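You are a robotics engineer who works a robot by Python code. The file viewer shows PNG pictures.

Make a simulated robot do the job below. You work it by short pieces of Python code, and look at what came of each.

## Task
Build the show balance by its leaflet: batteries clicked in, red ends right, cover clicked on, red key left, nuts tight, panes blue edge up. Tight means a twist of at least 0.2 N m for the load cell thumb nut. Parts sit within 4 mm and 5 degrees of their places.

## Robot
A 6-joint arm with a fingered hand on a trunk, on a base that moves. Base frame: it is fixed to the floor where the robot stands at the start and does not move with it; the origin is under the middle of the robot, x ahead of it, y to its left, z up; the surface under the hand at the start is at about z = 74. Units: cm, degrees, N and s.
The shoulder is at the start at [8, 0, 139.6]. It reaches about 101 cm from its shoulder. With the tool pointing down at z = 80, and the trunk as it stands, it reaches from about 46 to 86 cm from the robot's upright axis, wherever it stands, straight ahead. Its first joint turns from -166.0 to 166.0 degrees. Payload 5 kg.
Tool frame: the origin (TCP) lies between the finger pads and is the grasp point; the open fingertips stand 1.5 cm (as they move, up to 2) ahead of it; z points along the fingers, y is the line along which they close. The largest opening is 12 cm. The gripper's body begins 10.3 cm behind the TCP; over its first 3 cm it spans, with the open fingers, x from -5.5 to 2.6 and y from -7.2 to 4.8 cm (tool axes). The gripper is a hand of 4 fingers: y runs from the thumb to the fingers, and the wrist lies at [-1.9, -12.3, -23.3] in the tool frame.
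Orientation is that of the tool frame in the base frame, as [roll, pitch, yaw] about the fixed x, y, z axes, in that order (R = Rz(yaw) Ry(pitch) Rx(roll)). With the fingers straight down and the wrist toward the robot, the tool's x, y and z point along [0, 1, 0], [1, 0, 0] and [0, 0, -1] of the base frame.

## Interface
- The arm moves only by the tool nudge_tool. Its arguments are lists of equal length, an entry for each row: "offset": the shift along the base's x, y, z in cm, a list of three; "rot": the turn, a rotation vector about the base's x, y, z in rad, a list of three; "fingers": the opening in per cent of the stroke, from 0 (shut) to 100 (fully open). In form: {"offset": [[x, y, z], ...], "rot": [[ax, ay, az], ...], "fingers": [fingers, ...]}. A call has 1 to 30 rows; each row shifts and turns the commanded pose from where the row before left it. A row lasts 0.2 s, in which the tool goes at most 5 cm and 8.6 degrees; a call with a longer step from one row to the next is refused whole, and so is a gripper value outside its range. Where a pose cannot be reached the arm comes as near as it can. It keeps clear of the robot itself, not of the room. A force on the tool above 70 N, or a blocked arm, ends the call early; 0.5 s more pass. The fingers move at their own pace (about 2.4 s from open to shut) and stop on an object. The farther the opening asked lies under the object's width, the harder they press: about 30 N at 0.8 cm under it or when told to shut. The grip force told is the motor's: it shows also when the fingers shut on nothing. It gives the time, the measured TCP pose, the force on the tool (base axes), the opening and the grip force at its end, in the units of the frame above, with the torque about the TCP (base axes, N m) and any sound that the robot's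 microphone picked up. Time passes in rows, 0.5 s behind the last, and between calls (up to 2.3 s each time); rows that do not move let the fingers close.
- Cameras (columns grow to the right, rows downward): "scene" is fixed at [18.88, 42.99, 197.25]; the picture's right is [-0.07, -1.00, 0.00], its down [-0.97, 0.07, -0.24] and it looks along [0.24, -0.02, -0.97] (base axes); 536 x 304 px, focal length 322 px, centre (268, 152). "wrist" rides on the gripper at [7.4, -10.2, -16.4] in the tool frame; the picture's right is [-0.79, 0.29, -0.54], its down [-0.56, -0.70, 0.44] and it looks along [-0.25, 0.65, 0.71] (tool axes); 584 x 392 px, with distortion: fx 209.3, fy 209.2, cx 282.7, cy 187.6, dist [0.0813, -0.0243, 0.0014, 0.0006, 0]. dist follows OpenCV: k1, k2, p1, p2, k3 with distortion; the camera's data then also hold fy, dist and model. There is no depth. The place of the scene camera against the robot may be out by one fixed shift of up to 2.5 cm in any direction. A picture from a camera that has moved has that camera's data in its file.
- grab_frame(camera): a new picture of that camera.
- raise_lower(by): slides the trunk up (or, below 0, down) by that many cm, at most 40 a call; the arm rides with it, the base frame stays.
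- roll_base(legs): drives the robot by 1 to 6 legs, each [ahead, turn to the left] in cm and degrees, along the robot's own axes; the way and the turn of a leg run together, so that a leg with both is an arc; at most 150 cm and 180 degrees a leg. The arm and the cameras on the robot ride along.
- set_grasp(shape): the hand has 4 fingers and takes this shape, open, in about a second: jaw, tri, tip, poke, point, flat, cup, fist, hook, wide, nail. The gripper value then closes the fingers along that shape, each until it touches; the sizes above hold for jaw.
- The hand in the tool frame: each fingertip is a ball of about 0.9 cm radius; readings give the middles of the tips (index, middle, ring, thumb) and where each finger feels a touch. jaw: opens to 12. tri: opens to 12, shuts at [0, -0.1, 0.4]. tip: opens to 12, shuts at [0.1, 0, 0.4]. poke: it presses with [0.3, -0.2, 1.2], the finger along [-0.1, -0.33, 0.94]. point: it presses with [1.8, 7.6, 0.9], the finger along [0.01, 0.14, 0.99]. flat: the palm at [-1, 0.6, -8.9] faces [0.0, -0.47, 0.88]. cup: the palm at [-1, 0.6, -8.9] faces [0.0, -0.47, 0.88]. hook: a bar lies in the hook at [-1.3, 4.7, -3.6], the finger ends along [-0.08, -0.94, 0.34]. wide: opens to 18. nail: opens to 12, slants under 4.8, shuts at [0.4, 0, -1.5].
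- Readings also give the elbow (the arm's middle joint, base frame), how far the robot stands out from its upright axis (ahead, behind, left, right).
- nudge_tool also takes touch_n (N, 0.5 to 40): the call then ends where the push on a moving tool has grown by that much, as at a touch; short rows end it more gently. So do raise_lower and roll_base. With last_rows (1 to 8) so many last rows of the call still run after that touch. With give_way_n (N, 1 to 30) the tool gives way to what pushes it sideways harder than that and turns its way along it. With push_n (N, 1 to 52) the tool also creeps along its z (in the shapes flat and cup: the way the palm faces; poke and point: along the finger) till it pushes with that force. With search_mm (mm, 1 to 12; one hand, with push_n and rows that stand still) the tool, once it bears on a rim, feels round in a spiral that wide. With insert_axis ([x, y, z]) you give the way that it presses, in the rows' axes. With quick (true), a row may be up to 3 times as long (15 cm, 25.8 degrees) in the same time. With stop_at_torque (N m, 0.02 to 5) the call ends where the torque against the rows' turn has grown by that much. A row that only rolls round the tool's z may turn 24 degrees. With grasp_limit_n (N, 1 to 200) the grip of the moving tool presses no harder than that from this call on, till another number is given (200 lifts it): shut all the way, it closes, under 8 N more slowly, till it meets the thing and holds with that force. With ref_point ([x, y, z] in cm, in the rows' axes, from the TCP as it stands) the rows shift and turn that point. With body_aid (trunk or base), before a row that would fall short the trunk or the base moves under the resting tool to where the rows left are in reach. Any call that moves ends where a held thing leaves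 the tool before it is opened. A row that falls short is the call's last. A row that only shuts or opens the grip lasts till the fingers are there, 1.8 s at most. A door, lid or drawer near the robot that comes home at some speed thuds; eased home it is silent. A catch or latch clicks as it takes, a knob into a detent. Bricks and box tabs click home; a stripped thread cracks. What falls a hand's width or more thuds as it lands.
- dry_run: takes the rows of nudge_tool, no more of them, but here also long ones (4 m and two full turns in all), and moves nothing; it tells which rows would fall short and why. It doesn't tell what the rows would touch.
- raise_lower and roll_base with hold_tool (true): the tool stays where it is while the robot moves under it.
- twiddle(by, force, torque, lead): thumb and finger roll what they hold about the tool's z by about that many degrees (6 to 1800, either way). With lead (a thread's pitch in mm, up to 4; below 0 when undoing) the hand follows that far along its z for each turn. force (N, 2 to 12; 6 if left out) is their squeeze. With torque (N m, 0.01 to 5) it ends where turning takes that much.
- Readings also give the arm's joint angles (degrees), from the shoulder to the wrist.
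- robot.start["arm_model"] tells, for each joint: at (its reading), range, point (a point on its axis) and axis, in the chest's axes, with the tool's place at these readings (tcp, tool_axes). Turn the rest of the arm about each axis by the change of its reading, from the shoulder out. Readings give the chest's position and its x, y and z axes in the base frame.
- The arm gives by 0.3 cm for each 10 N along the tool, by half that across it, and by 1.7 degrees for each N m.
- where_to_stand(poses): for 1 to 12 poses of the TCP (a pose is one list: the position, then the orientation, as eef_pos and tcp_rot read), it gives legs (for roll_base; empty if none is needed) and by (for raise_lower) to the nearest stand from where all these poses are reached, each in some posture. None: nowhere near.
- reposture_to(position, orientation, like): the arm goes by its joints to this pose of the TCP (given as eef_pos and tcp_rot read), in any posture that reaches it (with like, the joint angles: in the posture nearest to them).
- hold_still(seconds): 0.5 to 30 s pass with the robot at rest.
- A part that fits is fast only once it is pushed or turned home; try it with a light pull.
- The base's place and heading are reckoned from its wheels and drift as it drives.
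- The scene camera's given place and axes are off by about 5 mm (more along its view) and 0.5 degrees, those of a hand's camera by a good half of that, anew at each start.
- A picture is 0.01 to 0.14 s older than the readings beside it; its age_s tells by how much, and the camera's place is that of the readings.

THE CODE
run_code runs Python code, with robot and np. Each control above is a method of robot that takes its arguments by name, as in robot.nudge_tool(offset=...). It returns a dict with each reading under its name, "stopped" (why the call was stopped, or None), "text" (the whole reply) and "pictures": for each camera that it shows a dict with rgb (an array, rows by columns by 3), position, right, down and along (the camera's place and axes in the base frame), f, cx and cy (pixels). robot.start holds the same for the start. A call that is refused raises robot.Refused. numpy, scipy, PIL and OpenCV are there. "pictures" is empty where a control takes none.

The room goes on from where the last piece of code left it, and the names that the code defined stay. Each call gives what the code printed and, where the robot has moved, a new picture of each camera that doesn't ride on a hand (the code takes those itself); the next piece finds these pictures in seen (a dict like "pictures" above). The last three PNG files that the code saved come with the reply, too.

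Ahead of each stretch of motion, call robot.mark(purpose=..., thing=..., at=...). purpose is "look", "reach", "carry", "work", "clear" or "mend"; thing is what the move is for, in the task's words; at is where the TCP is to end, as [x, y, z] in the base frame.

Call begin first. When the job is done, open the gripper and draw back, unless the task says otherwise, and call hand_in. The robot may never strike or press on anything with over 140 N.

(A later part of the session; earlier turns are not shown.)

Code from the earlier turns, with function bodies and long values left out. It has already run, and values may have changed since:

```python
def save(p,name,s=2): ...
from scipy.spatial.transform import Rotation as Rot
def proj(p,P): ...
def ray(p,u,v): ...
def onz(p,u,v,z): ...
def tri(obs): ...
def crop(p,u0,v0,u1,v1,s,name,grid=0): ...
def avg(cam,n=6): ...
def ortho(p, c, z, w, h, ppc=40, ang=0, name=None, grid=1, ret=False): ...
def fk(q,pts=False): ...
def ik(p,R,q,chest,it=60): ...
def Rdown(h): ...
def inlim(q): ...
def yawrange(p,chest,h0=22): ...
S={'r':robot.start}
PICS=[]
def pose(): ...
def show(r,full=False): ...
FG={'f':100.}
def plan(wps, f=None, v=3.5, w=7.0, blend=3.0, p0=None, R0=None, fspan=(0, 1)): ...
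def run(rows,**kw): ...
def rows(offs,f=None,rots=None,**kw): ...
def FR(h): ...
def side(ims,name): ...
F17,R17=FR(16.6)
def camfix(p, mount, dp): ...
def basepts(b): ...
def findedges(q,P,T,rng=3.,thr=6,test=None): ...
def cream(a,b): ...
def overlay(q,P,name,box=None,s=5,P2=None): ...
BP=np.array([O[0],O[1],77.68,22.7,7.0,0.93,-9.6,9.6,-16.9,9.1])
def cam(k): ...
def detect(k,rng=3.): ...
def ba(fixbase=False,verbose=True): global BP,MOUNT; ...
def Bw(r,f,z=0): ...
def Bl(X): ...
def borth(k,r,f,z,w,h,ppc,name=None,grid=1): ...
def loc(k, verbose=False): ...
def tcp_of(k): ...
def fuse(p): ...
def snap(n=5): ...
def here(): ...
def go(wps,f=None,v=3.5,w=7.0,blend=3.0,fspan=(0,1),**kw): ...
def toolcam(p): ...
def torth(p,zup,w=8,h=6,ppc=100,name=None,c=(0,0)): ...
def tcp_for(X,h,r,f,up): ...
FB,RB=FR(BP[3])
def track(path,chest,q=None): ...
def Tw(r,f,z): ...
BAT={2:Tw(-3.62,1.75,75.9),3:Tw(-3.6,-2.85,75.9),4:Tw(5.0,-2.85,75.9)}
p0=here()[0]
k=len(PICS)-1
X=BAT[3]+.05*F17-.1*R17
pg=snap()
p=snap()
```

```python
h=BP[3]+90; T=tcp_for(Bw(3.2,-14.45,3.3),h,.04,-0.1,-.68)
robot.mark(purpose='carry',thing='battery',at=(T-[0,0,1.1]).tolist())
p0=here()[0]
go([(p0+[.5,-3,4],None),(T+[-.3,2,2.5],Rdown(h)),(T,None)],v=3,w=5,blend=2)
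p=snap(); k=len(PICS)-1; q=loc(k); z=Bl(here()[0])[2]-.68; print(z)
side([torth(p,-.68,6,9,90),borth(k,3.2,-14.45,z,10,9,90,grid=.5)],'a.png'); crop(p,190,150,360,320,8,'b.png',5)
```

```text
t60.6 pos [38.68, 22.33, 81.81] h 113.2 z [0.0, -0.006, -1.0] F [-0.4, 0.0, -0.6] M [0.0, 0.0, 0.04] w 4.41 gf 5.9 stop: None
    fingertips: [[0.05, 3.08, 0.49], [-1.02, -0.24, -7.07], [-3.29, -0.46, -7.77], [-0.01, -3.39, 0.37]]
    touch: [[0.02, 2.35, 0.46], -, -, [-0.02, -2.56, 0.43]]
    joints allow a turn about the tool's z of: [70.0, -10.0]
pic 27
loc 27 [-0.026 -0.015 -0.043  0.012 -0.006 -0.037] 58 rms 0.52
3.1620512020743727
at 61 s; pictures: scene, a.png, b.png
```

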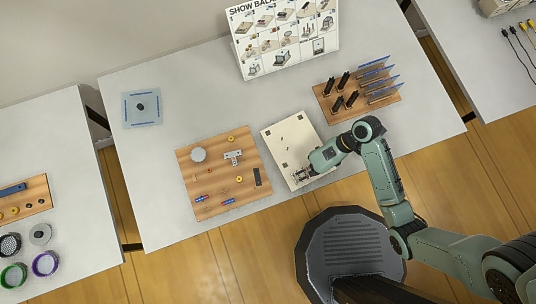

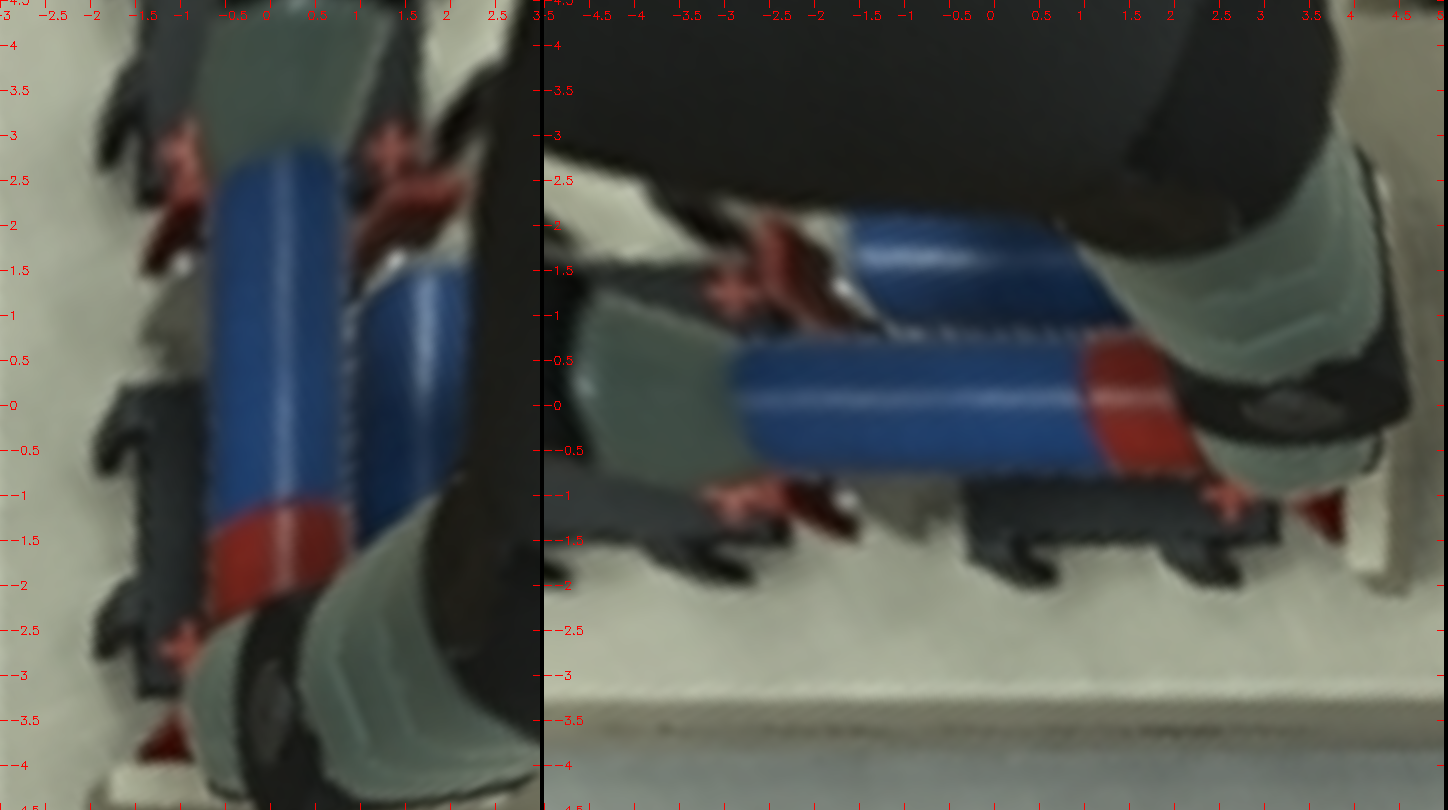

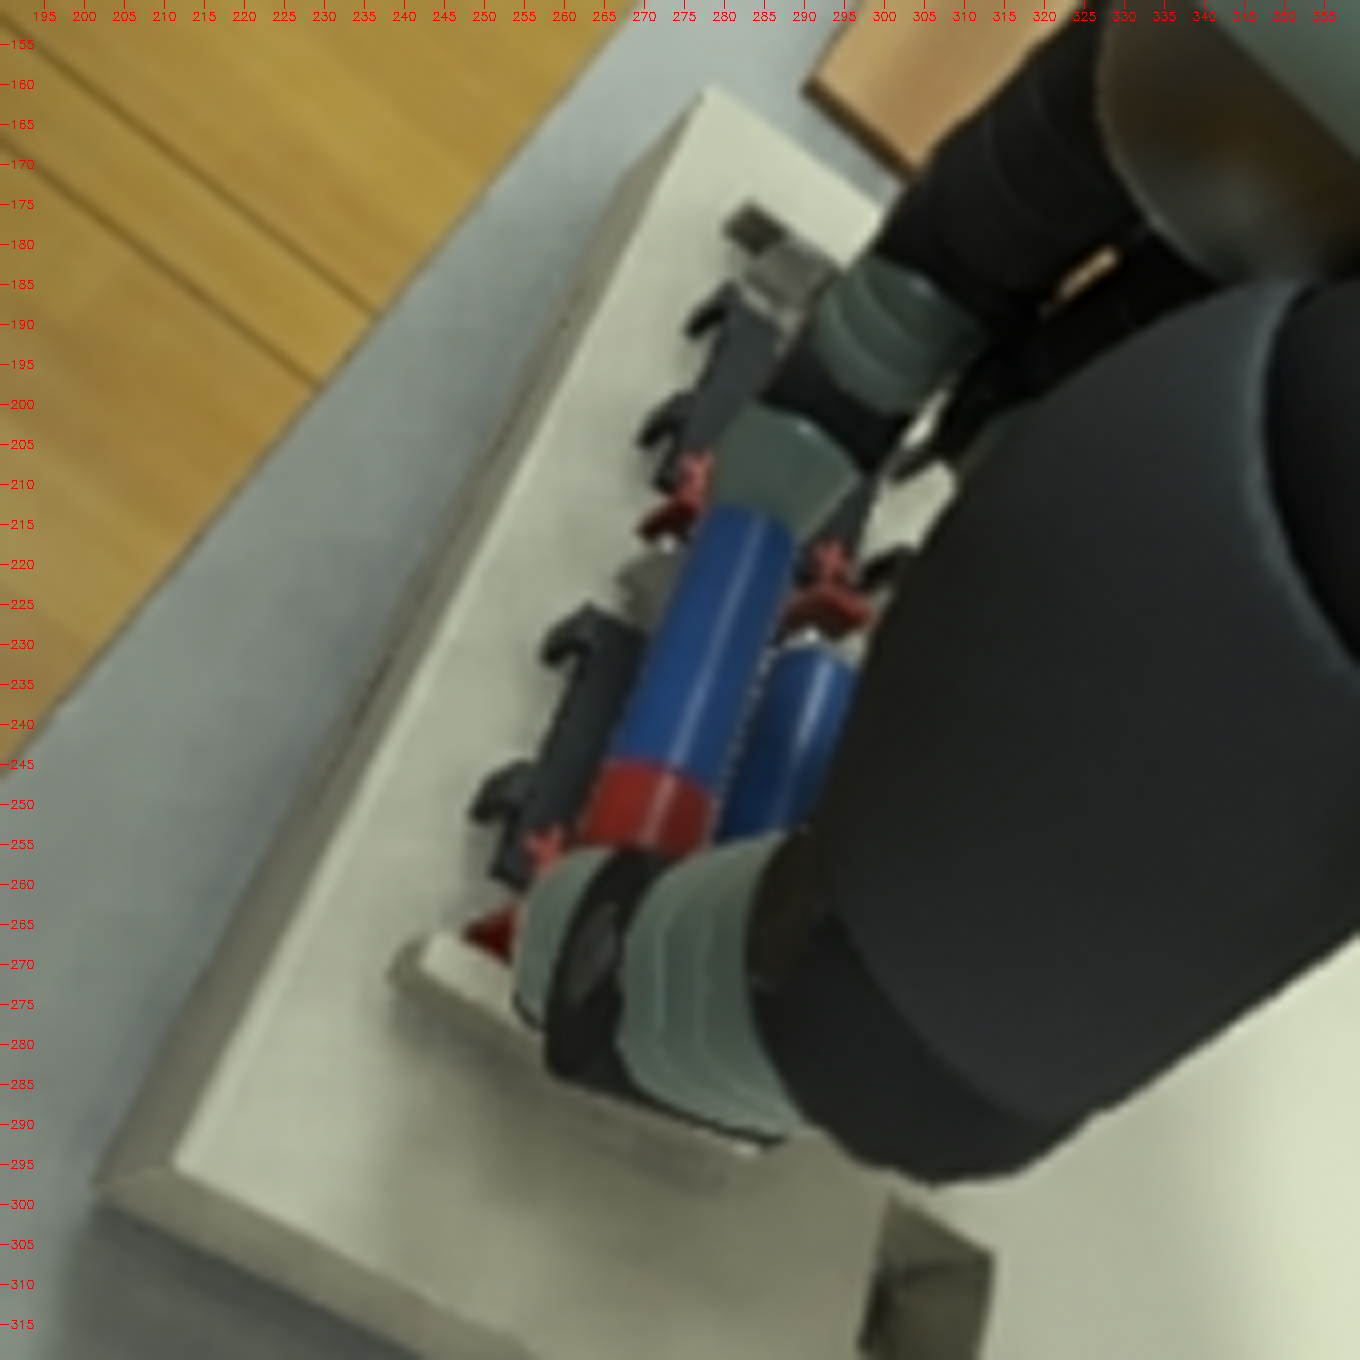

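```python
r=rows([[0,0,-.3]]*2+[[0,0,-.2]]*6,touch_n=3)
p=snap(); k=len(PICS)-1; q=loc(k); z=Bl(here()[0])[2]-.68; print(z)
side([torth(p,-.68,6,9,90),borth(k,3.2,-14.45,z,10,9,90,grid=.5)],'a.png')
```

```text
t62.2 pos [38.61, 22.13, 80.88] h 113.2 z [0.001, -0.007, -1.0] F [1.4, 0.4, 1.5] M [-0.01, -0.01, -0.01] w 4.35 gf 5.8 stop: stopped in row 6: the force on the tool changed by as much as was asked; the commanded pose now lies on the row's line, as far along as the tool got
    fingertips: [[-0.03, 3.02, 0.54], [-1.02, -0.24, -7.07], [-3.29, -0.46, -7.77], [-0.01, -3.39, 0.37]]
    touch: [[0.03, 2.53, 0.56], -, -, [-0.04, -2.68, 0.41]]
    joints allow a turn about the tool's z of: [60.0, -20.0]
    stopped in row 6: the force on the tool changed by as much as was asked; the commanded pose now lies on the row's line, as far along as the tool got
pic 28
loc 28 [ 0.035  0.048 -0.015  0.001 -0.074  0.044] 55 rms 0.54
2.310881734769232
at 62 s; pictures: scene, a.png
```

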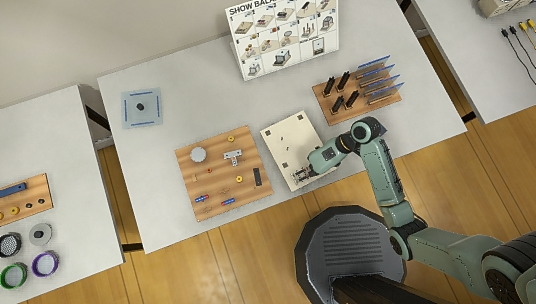

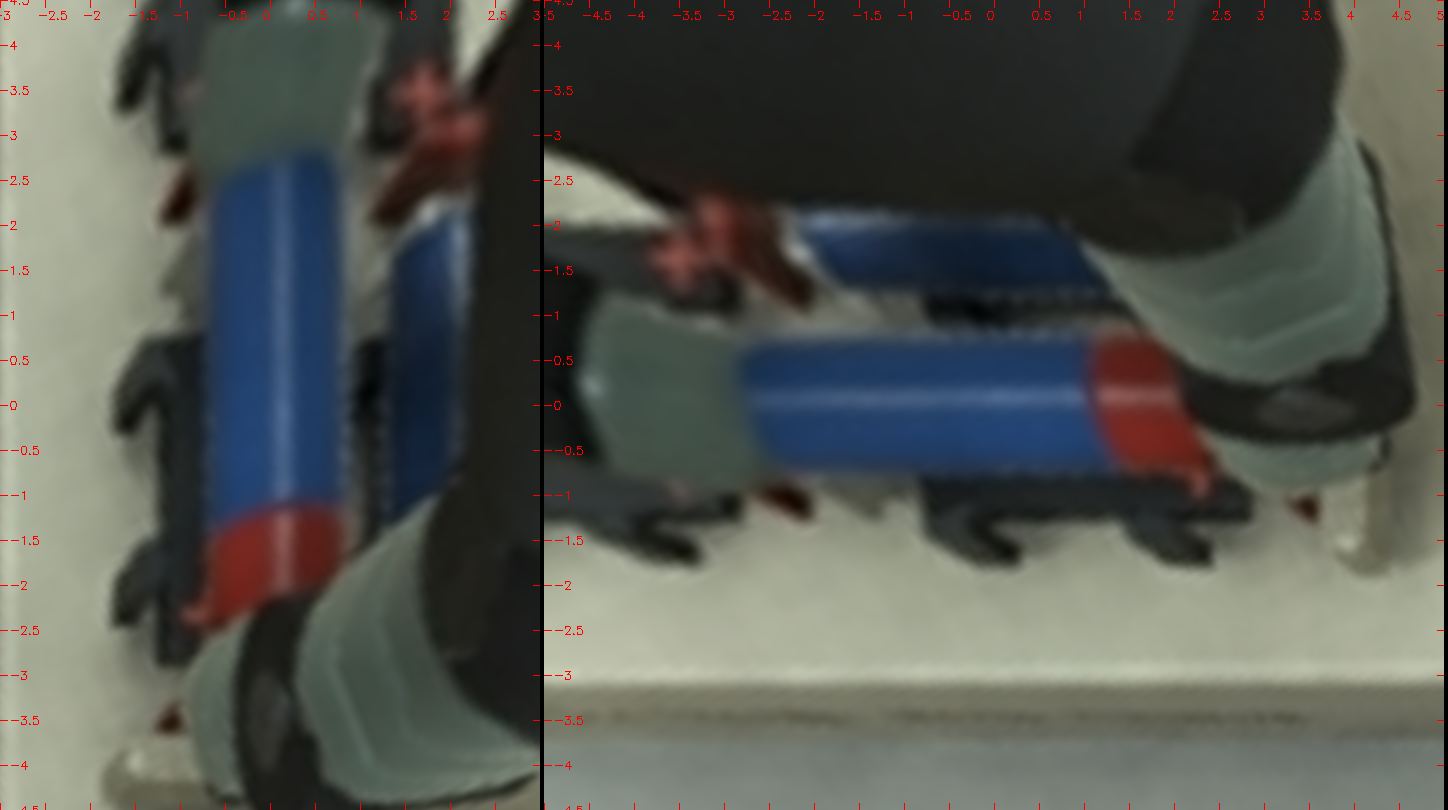

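```python
robot.mark(purpose='clear',thing='battery',at=(here()[0]+[0,0,2.3]).tolist())
r=rows([-.1*RB,[0,0,0],[0,0,0],[0,0,0],[0,0,.6],[0,0,1],[0,0,.7]],f=[0]+[48]*6)
p=snap(); k=len(PICS)-1; q=loc(k)
borth(k,3.2,-14.45,1.12,10,7,100,'a.png',grid=.5); crop(p,190,170,340,320,9,'b.png',5)
```

```text
t65.1 pos [38.49, 22.28, 83.06] h 113.2 z [0.001, -0.007, -1.0] F [-0.4, -0.8, -0.2] M [0.01, 0.03, 0.04] w 5.88 gf 0.1 stop: None
    fingertips: [[-0.01, 3.8, 0.49], [-1.06, -0.47, -5.56], [-3.29, -0.87, -6.61], [-0.16, -3.91, 0.39]]
    joints allow a turn about the tool's z of: [160.0, -10.0]
pic 29
loc 29 [ 0.024  0.001  0.022  0.05  -0.044 -0.005] 62 rms 0.45
at 65 s; pictures: scene, a.png, b.png
```

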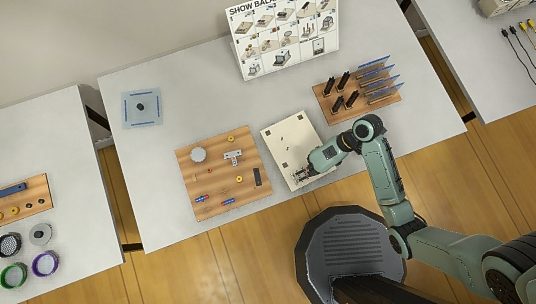

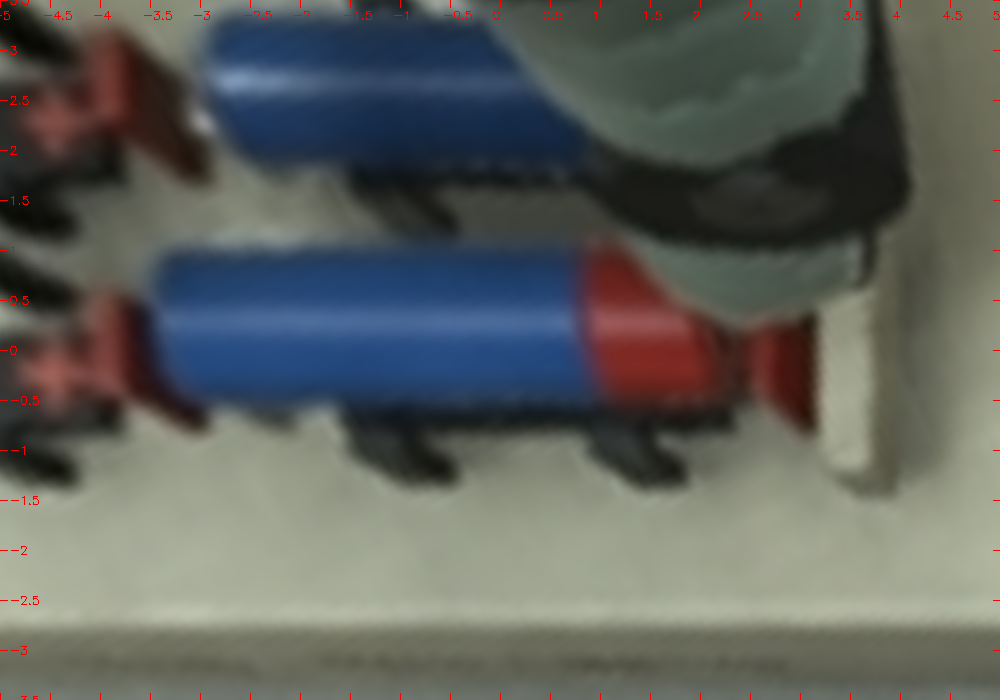

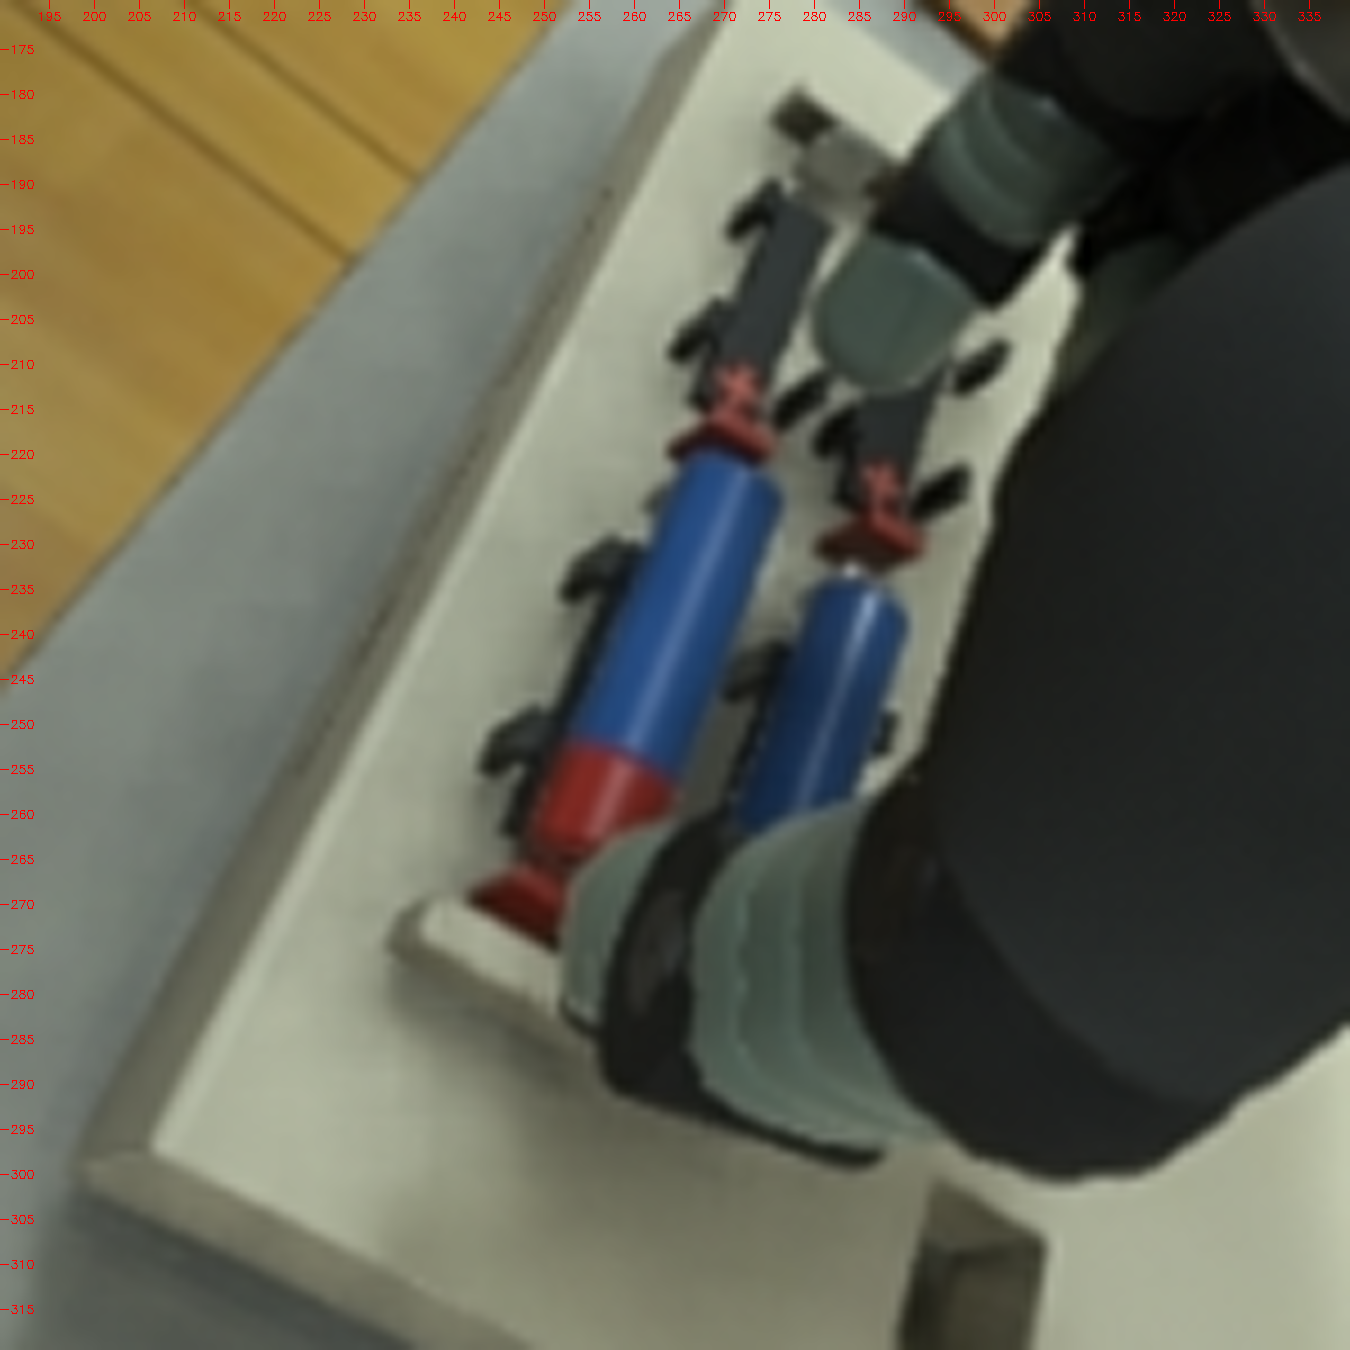

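```python
T=tcp_for(Bw(3.2,-14.45,3.2),BP[3]+90,-.08,0,-1.35)
robot.mark(purpose='work',thing='battery',at=(T-[0,0,1.3]).tolist())
d=T-here()[0]; print(d)
r=rows([d/5]*5,f=0)
r=rows([[0,0,-.25]]*10,touch_n=14)
p=snap(); k=len(PICS)-1; q=loc(k); print(Bl(here()[0]))
borth(k,3.2,-14.45,1.12,10,7,100,'a.png',grid=.5)
```

```text
[ 0.199 -0.095 -0.653]
t66.6 pos [38.75, 22.25, 82.4] h 113.2 z [0.001, -0.007, -1.0] F [-0.5, -0.2, 0.9] M [0.0, 0.02, 0.0] w 2.29 gf 0.2 stop: None
    fingertips: [[0.08, 1.91, 0.51], [-1.06, -0.47, -5.56], [-3.29, -0.87, -6.61], [0.03, -2.26, 0.38]]
    joints allow a turn about the tool's z of: [160.0, -10.0]
t68.9 pos [38.73, 22.26, 81.34] h 113.2 z [0.001, -0.007, -1.0] F [0.3, 0.1, 4.0] M [-0.05, -0.02, 0.02] w 0.01 gf 6.3 stop: stopped in row 9: the force on the tool changed by as much as was asked; the commanded pose now lies on the row's line, as far along as the tool got
    fingertips: [[0.34, 0.41, 0.58], [-1.09, -0.4, -6.73], [-3.31, -0.58, -7.46], [-0.08, -0.96, 0.44]]
    joints allow a turn about the tool's z of: [70.0, -20.0]
    heard: snap
    stopped in row 9: the force on the tool changed by as much as was asked; the commanded pose now lies on the row's line, as far along as the tool got
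pic 30
loc 30 [ 0.065 -0.027 -0.034  0.008 -0.014 -0.086] 56 rms 0.44
[  3.187 -14.395   3.347]
at 69 s; pictures: scene, a.png
```

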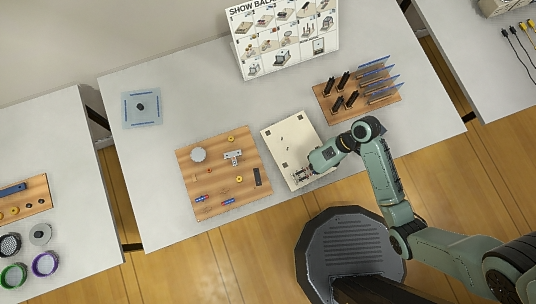

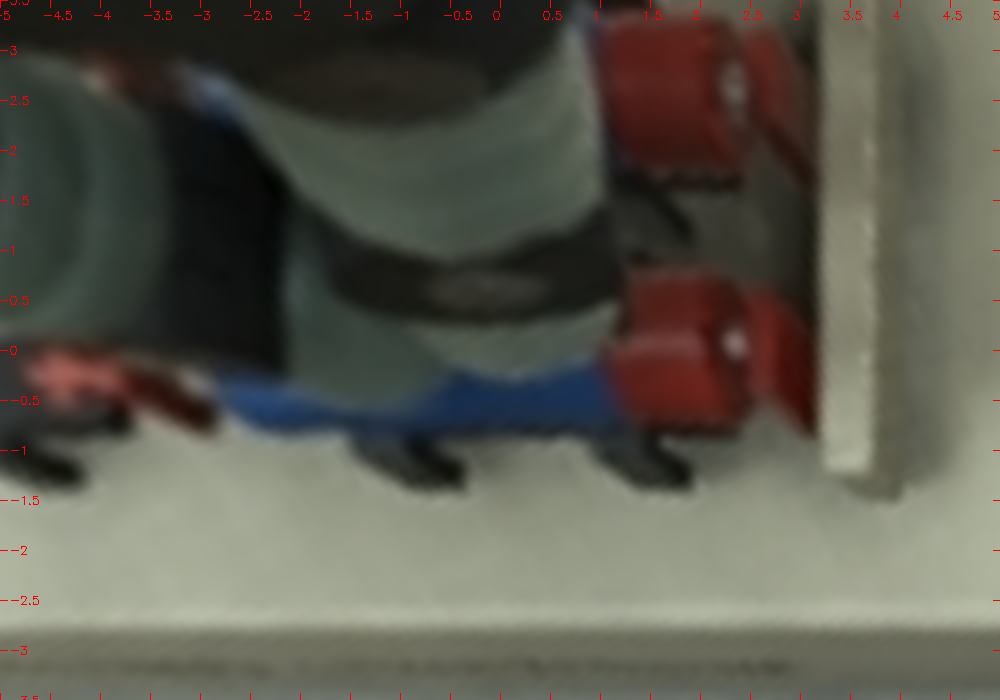

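```python
for cz in (146,147,148): print(cz,track([(BAT[2]+[0,0,.7],h) for h in range(17,108,6)],(0,0,cz)),track([(Bw(-3.2,-14.45,6),h) for h in range(23,-68,-6)],(0,0,cz)))
X=BAT[2]+.05*F17-.05*R17
robot.mark(purpose='reach',thing='battery',at=[X[0],X[1],76.65])
show(robot.raise_lower(by=7.0))
go([(X+[1,-5,8],Rdown(106.6)),(X+[0,0,3.2],None)],f=52,v=3.5,blend=3)
p=snap(); k=len(PICS)-1
ortho(cam(k),BAT[2],75.95,12,8,100,16.6,'a.png',.5); print(S['r']['chest position'],S['r']['joint angles'])
```

```text
146 (array([-62.,  52.,   0.,   3.,  42., -35., -75.]), np.float64(2.71), True) (array([ -61.,    9.,    0.,   89.,  -33., -118.,  117.]), np.float64(0.0), False)
147 (array([-62.,  49.,   0.,   9.,  40., -36., -72.]), np.float64(3.57), True) (array([ -61.,    9.,    0.,   87.,  -32., -117.,  118.]), np.float64(0.0), False)
148 (array([-62.,  49.,   0.,   7.,  40., -35., -72.]), np.float64(4.26), True) (array([ -61.,    9.,    0.,   86.,  -32., -116.,  119.]), np.float64(0.0), False)
t70.5 pos [38.64, 22.08, 88.17] h 113.3 z [-0.002, -0.005, -1.0] F [-0.1, -0.1, 0.4] M [-0.03, 0.02, -0.03] w 0.01 gf 5.3 stop: None
    fingertips: [[0.33, 0.59, 0.55], [-1.02, -0.28, -6.89], [-3.33, -0.48, -7.75], [-0.09, -0.78, 0.27]]
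t74.5 pos [31.9, 65.31, 80.04] h 106.5 z [0.005, 0.001, -1.0] F [-0.1, -0.8, 0.3] M [0.01, 0.0, 0.0] w 6.27 gf 0.1 stop: None
    fingertips: [[-0.02, 4.06, 0.34], [-1.19, -0.4, -5.5], [-3.33, -0.72, -6.51], [0.04, -4.13, 0.28]]
    out of reach, approached as far as the arm can: row 16 (row 16: the arm is stretched; short by 1.2 cm and 0.0 degrees)
    joints allow a turn about the tool's z of: [90.0, 0.0]
pic 31
[0.01, 0.18, 146.65] [-61.6, 48.9, 0.0, 12.9, 40.2, -41.0, -71.1]
at 75 s; pictures: scene, a.png
```

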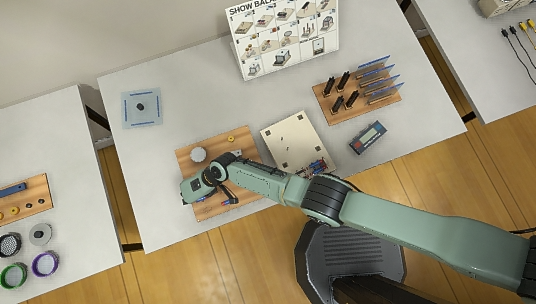

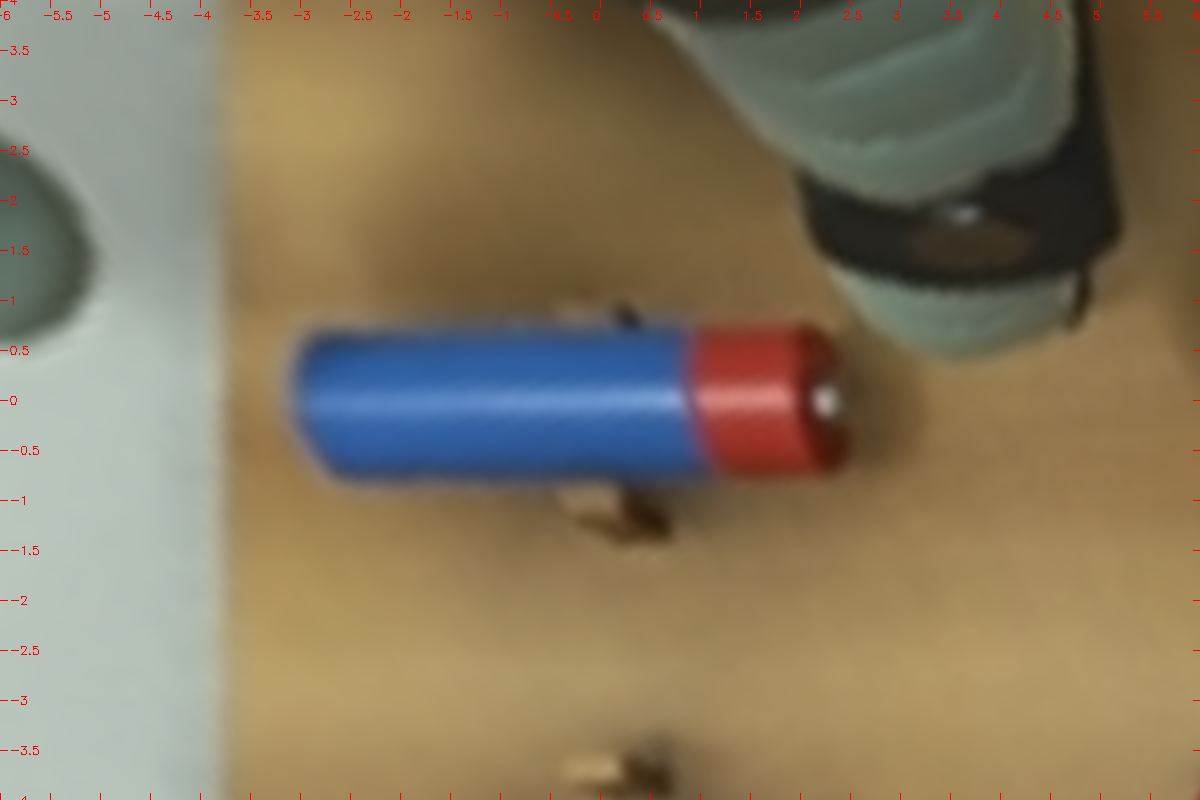

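```python
show(robot.raise_lower(by=-6.0,hold_tool=True))
p=snap()
X=BAT[2]-.03*F17-.25*R17
pl=plan([((X[0],X[1],78.3),Rdown(106.6)),((X[0],X[1],76.65),None)],None,1.0,7,.5,*here())
d=robot.dry_run(**pl); print(d.keys()); print(d['text'])
```

```text
t76.5 pos [31.91, 65.34, 80.04] h 106.6 z [-0.002, -0.0, -1.0] F [0.2, -0.1, 0.6] M [-0.01, 0.0, 0.02] w 6.27 gf 0.2 stop: None
    fingertips: [[-0.02, 4.06, 0.34], [-1.19, -0.4, -5.5], [-3.33, -0.72, -6.51], [0.04, -4.13, 0.28]]
pic 32
dict_keys(['stopped', 'text', 'every row is in reach', 'fingertips at the last pose, as now bent (base frame)', 'pictures'])
every row is in reach
fingertips at the last pose, as now bent (base frame): [[30.4, 69.9, 76.1], [32.8, 66.0, 82.0], [34.9, 66.2, 83.0], [32.8, 62.0, 76.2]]
at 77 s; pictures: scene
```

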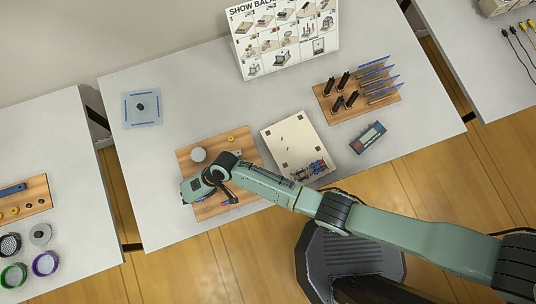

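```python
def go(wps,f=None,v=3.5,w=7.0,blend=3.0,fspan=(0,1),check=True,**kw):
    p0,R0=here(); pl=plan(wps,f,v,w,blend,p0,R0,fspan=fspan)
    if check:
        n=len(pl['offset'])
        if n<=30: c=pl
        else:
            m=int(np.ceil(n/30)); c=dict(offset=[],rot=[],fingers=[])
            for i in range(0,n,m):
                c['offset'].append(np.sum(pl['offset'][i:i+m],0).tolist()); Q=Rot.identity()
                for x in pl['rot'][i:i+m]: Q=Rot.from_rotvec(x)*Q
                c['rot'].append(Q.as_rotvec().tolist()); c['fingers'].append(pl['fingers'][i])
        d=robot.dry_run(**c)
        if 'every row is in reach' not in d: print(d['text']); raise RuntimeError('out of reach, not moved')
    return run(pl,**kw)
go([((X[0],X[1],78.3),Rdown(106.6)),((X[0],X[1],76.7),None)],v=1.0,blend=.5)
r=rows([[0,0,0]]*3,f=0,grasp_limit_n=6)
robot.mark(purpose='carry',thing='battery',at=Bw(-3.2,-11.85,3).tolist())
pg=snap()
r=rows([[0,0,.4],[0,0,.8],[0,0,1],[0,0,.8]])
p=snap(); side([torth(pg,-.7,9,9,90),torth(p,-.7,9,9,90)],'a.png')
```

```text
t78.1 pos [31.61, 66.13, 76.65] h 106.6 z [-0.002, -0.0, -1.0] F [-0.5, 0.3, 0.3] M [0.03, 0.01, -0.01] w 6.27 gf 0.0 stop: None
    fingertips: [[-0.02, 4.06, 0.34], [-1.19, -0.4, -5.5], [-3.33, -0.72, -6.51], [0.04, -4.13, 0.28]]
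    joints allow a turn about the tool's z of: [90.0, 0.0]
t80.0 pos [31.6, 66.09, 76.62] h 106.6 z [-0.0, 0.0, -1.0] F [-1.0, -0.1, 0.2] M [0.01, 0.0, 0.04] w 4.83 gf 5.7 stop: None
    mean force: [0.01, 0.1, -0.06]
    fingertips: [[0.0, 3.2, 0.43], [-1.27, -0.4, -6.6], [-3.34, -0.74, -7.49], [0.09, -3.36, 0.24]]
    touch: [[0.03, 2.57, 0.42], -, -, [-0.04, -2.48, 0.28]]
    joints allow a turn about the tool's z of: [90.0, 0.0]
pic 33
t81.2 pos [31.52, 66.02, 79.56] h 106.6 z [-0.0, 0.0, -1.0] F [0.0, 0.1, 0.7] M [0.0, 0.03, 0.03] w 4.83 gf 5.8 stop: None
    fingertips: [[0.0, 3.2, 0.43], [-1.17, -0.15, -6.89], [-3.31, -0.45, -7.74], [0.09, -3.36, 0.24]]
    touch: [[0.09, 2.45, 0.42], -, -, [-0.05, -2.51, 0.25]]
    joints allow a turn about the tool's z of: [100.0, -10.0]
pic 34
at 81 s; pictures: scene, a.png
```

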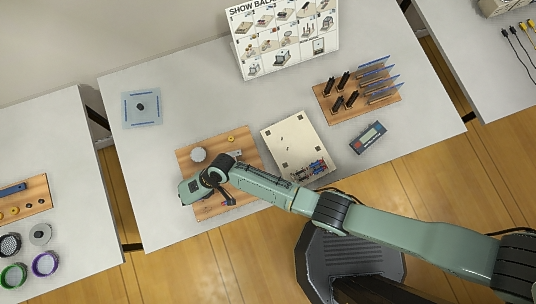

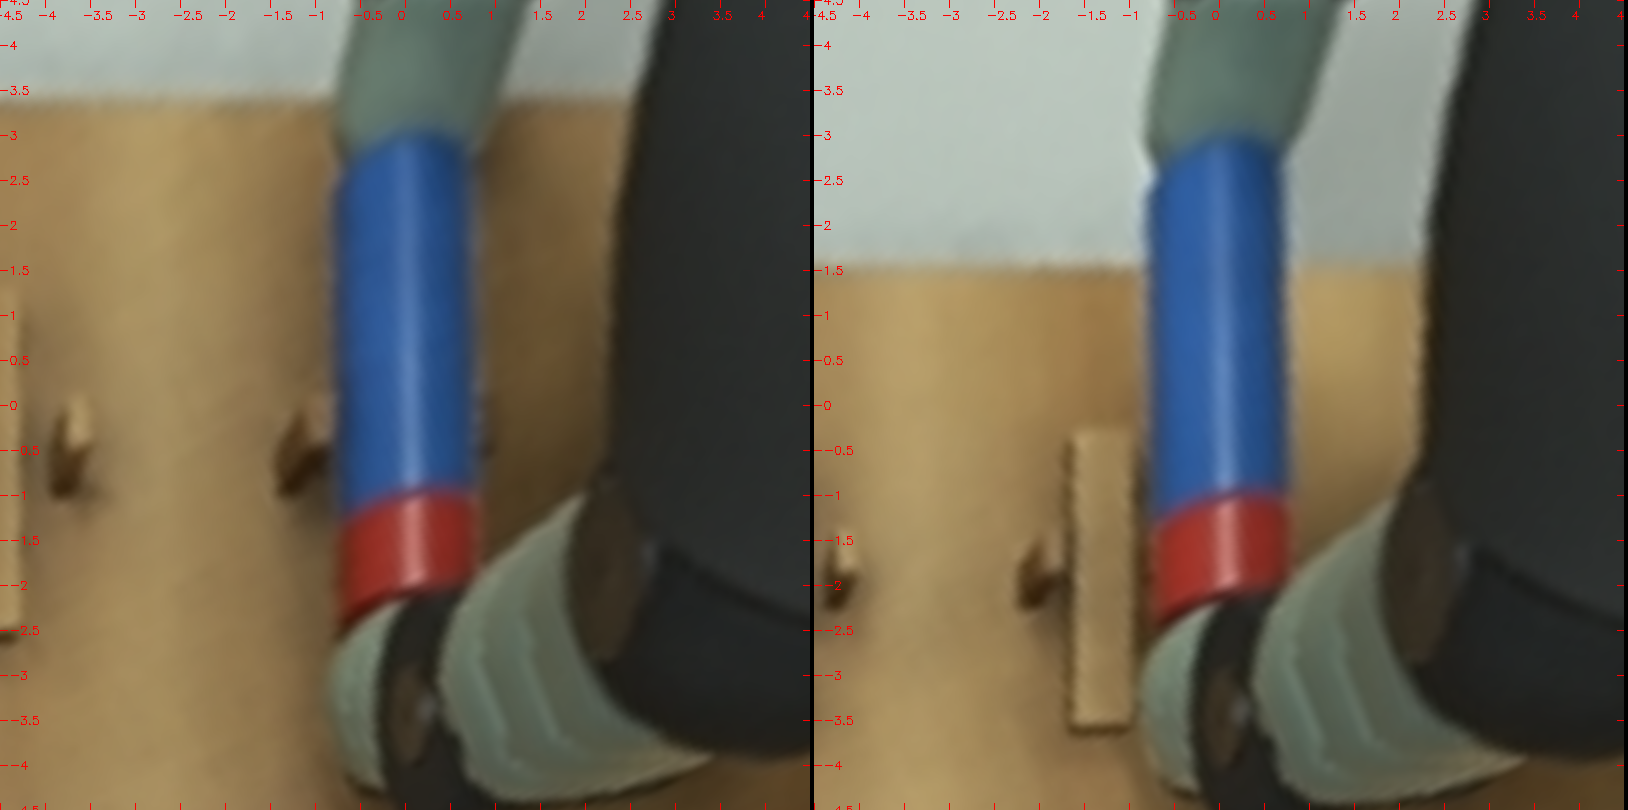

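```python
h=BP[3]+90; T=tcp_for(Bw(-3.2,-11.85,3.3),h,0,0.02,-.68)
robot.mark(purpose='carry',thing='battery',at=(T-[0,0,1.0]).tolist())
p0=here()[0]
go([(p0+[.5,-3,4],None),(T+[-.3,2,2.5],Rdown(h)),(T,None)],v=3,w=5,blend=2)
p=snap(); k=len(PICS)-1; q=loc(k); z=Bl(here()[0])[2]-.68; print(z)
side([torth(p,-.68,6,9,90),borth(k,-3.2,-11.85,z,10,9,90,grid=.5)],'a.png')
```

```text
t84.8 pos [38.73, 29.1, 81.96] h 112.7 z [0.005, 0.002, -1.0] F [-0.1, 0.1, -0.5] M [0.01, 0.01, -0.03] w 4.83 gf 6.2 stop: None
    fingertips: [[0.0, 3.2, 0.43], [-1.17, -0.15, -6.89], [-3.31, -0.45, -7.74], [0.09, -3.36, 0.24]]
    touch: [[-0.04, 2.51, 0.36], -, -, [0.06, -2.54, 0.33]]
    joints allow a turn about the tool's z of: [160.0, -30.0]
pic 35
loc 35 [-0.056  0.023 -0.055  0.025 -0.018 -0.04 ] 45 rms 0.48
3.267314523987387
at 85 s; pictures: scene, a.png
```

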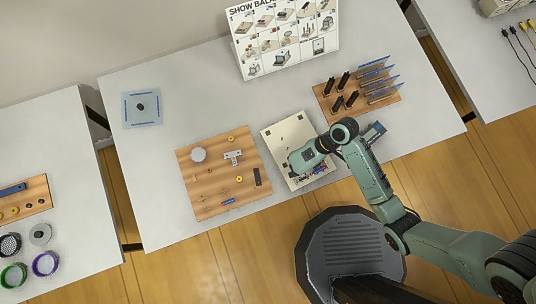

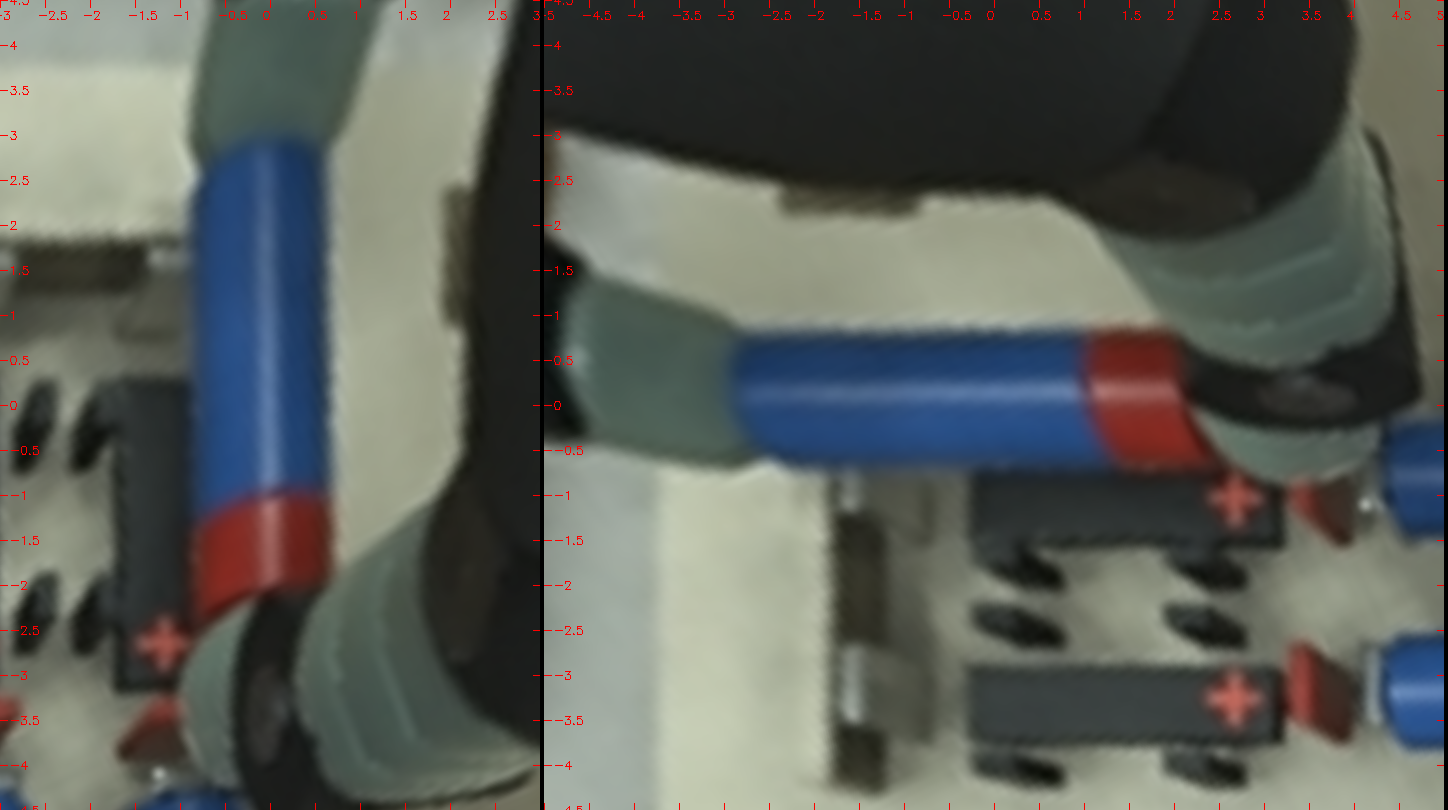

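```python
r=rows([-.05*FB+[0,0,-.3],[0,0,-.3]]+[[0,0,-.2]]*5,touch_n=3)
p=snap(); k=len(PICS)-1; q=loc(k); z=Bl(here()[0])[2]-.68; print(z,Bl(here()[0]))
a=borth(k,-3.2,-11.85,z,10,7,85,grid=.5)
L=Bl(here()[0])
if z<2.75 and abs(L[0]+3.2)<.2 and abs(L[1]+11.85)<.25:
    robot.mark(purpose='clear',thing='battery',at=(here()[0]+[0,0,1.7]).tolist())
    r=rows([[0,0,0],[0,0,.1],[0,0,.2],[0,0,.5],[0,0,.6],[0,0,.3]],f=48)
    p=snap(); k=len(PICS)-1; q=loc(k)
side([a,borth(k,-3.2,-11.85,1.12,10,7,85,grid=.5)],'a.png')
```

```text
t86.4 pos [38.64, 29.06, 81.1] h 112.7 z [0.006, -0.001, -1.0] F [-0.2, 0.4, -0.1] M [-0.01, 0.02, 0.0] w 4.86 gf 6.4 stop: stopped in row 6: the force on the tool changed by as much as was asked; the commanded pose now lies on the row's line, as far along as the tool got
    fingertips: [[0.0, 3.2, 0.43], [-1.17, -0.15, -6.89], [-3.31, -0.45, -7.74], [0.11, -3.35, 0.25]]
    touch: [[0.01, 2.69, 0.45], -, -, [0.13, -2.64, 0.39]]
    joints allow a turn about the tool's z of: [170.0, -30.0]
    stopped in row 6: the force on the tool changed by as much as was asked; the commanded pose now lies on the row's line, as far along as the tool got
pic 36
loc 36 [ 0.09   0.045 -0.116 -0.011 -0.003  0.033] 41 rms 0.44
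2.3488001055078267 [ -3.202 -11.703   3.029]
t89.1 pos [38.65, 29.15, 82.58] h 112.6 z [0.006, 0.0, -1.0] F [0.2, 0.6, 0.6] M [-0.02, -0.02, 0.02] w 5.81 gf 0.0 stop: None
    fingertips: [[0.01, 3.74, 0.54], [-1.16, -0.47, -5.64], [-3.33, -0.86, -6.58], [-0.02, -3.94, 0.29]]
    joints allow a turn about the tool's z of: [160.0, -30.0]
pic 37
loc 37 [ 0.063  0.005  0.078  0.024 -0.067 -0.08 ] 44 rms 0.50
at 89 s; pictures: scene, a.png
```

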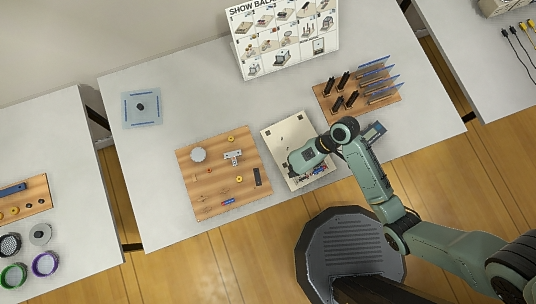

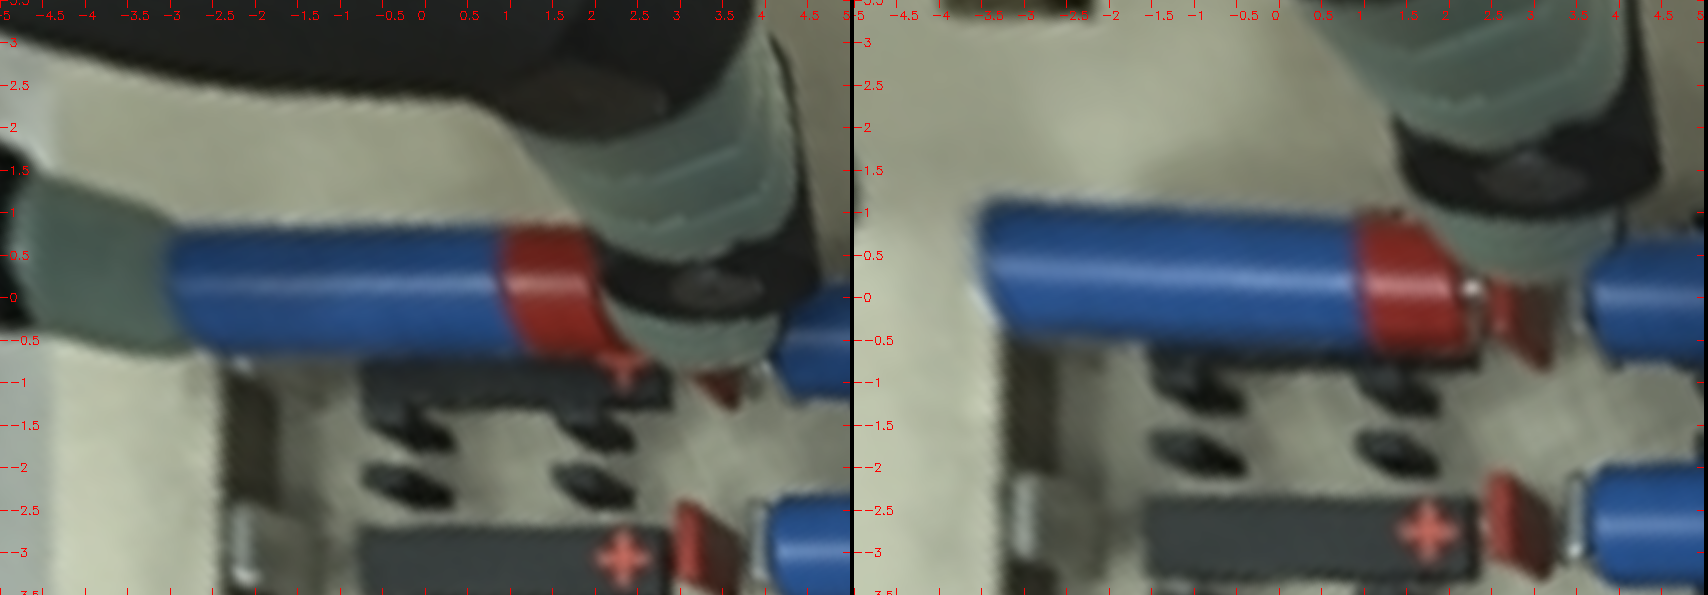

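```python
T=tcp_for(Bw(-3.3,-11.85,3.1),BP[3]+90,-.1,0,-1.35)
robot.mark(purpose='work',thing='battery',at=(T-[0,0,1.2]).tolist())
d=T-here()[0]; print(d)
r=rows([d/5]*5,f=0)
r=rows([[0,0,-.25]]*10,touch_n=14)
p=snap(); k=len(PICS)-1; q=loc(k); print(Bl(here()[0]))
borth(k,-3.2,-11.85,1.12,10,7,100,'a.png',grid=.5)
```

```text
[-0.054  0.136 -0.292]
t93.0 pos [38.49, 29.25, 82.52] h 112.7 z [0.006, 0.0, -1.0] F [-0.5, 0.7, -1.0] M [0.02, -0.01, 0.0] w 0.01 gf 6.0 stop: None
    fingertips: [[0.28, 0.52, 0.48], [-1.13, -0.38, -6.64], [-3.32, -0.65, -7.45], [0.06, -0.93, 0.34]]
    joints allow a turn about the tool's z of: [160.0, -30.0]
t94.6 pos [38.71, 29.29, 82.08] h 112.8 z [0.005, 0.006, -1.0] F [1.0, 0.2, 0.4] M [0.04, 0.01, 0.02] w 0.01 gf 6.4 stop: stopped in row 5: the force on the tool changed by as much as was asked; the commanded pose now lies on the row's line, as far along as the tool got
    fingertips: [[0.34, 0.38, 0.48], [-1.32, -0.37, -6.96], [-3.31, -0.46, -7.66], [-0.01, -1.09, 0.36]]
    joints allow a turn about the tool's z of: [160.0, -30.0]
    stopped in row 5: the force on the tool changed by as much as was asked; the commanded pose now lies on the row's line, as far along as the tool got
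pic 38
loc 38 [-0.028 -0.011 -0.053  0.    -0.008 -0.034] 42 rms 0.36
[ -3.355 -11.728   4.048]
at 95 s; pictures: scene, a.png
```

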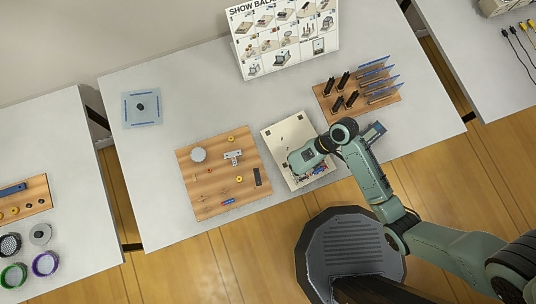

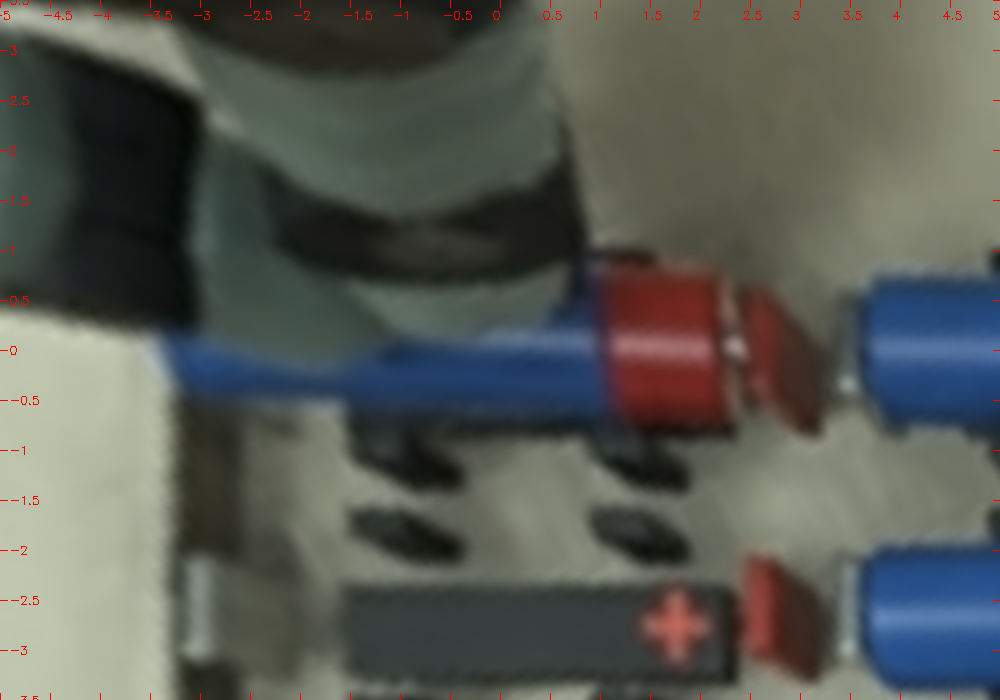

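```python
r=rows([[0,0,0]]+[.1*RB]*4,push_n=5)
p=snap(); k=len(PICS)-1; q=loc(k); print(Bl(here()[0]))
borth(k,-3.2,-11.85,1.12,10,7,100,'a.png',grid=.5)
```

```text
t96.1 pos [38.68, 29.0, 81.92] h 112.8 z [0.006, 0.0, -1.0] F [-0.2, 1.2, 1.6] M [0.01, -0.01, -0.01] w 0.01 gf 5.5 stop: None
    fingertips: [[0.34, 0.38, 0.48], [-1.32, -0.37, -6.96], [-3.31, -0.46, -7.66], [-0.01, -1.09, 0.36]]
    joints allow a turn about the tool's z of: [160.0, -30.0]
pic 39
loc 39 [ 0.042  0.01  -0.043 -0.008 -0.016 -0.037] 44 rms 0.42
[ -2.981 -11.753   3.981]
at 96 s; pictures: scene, a.png
```

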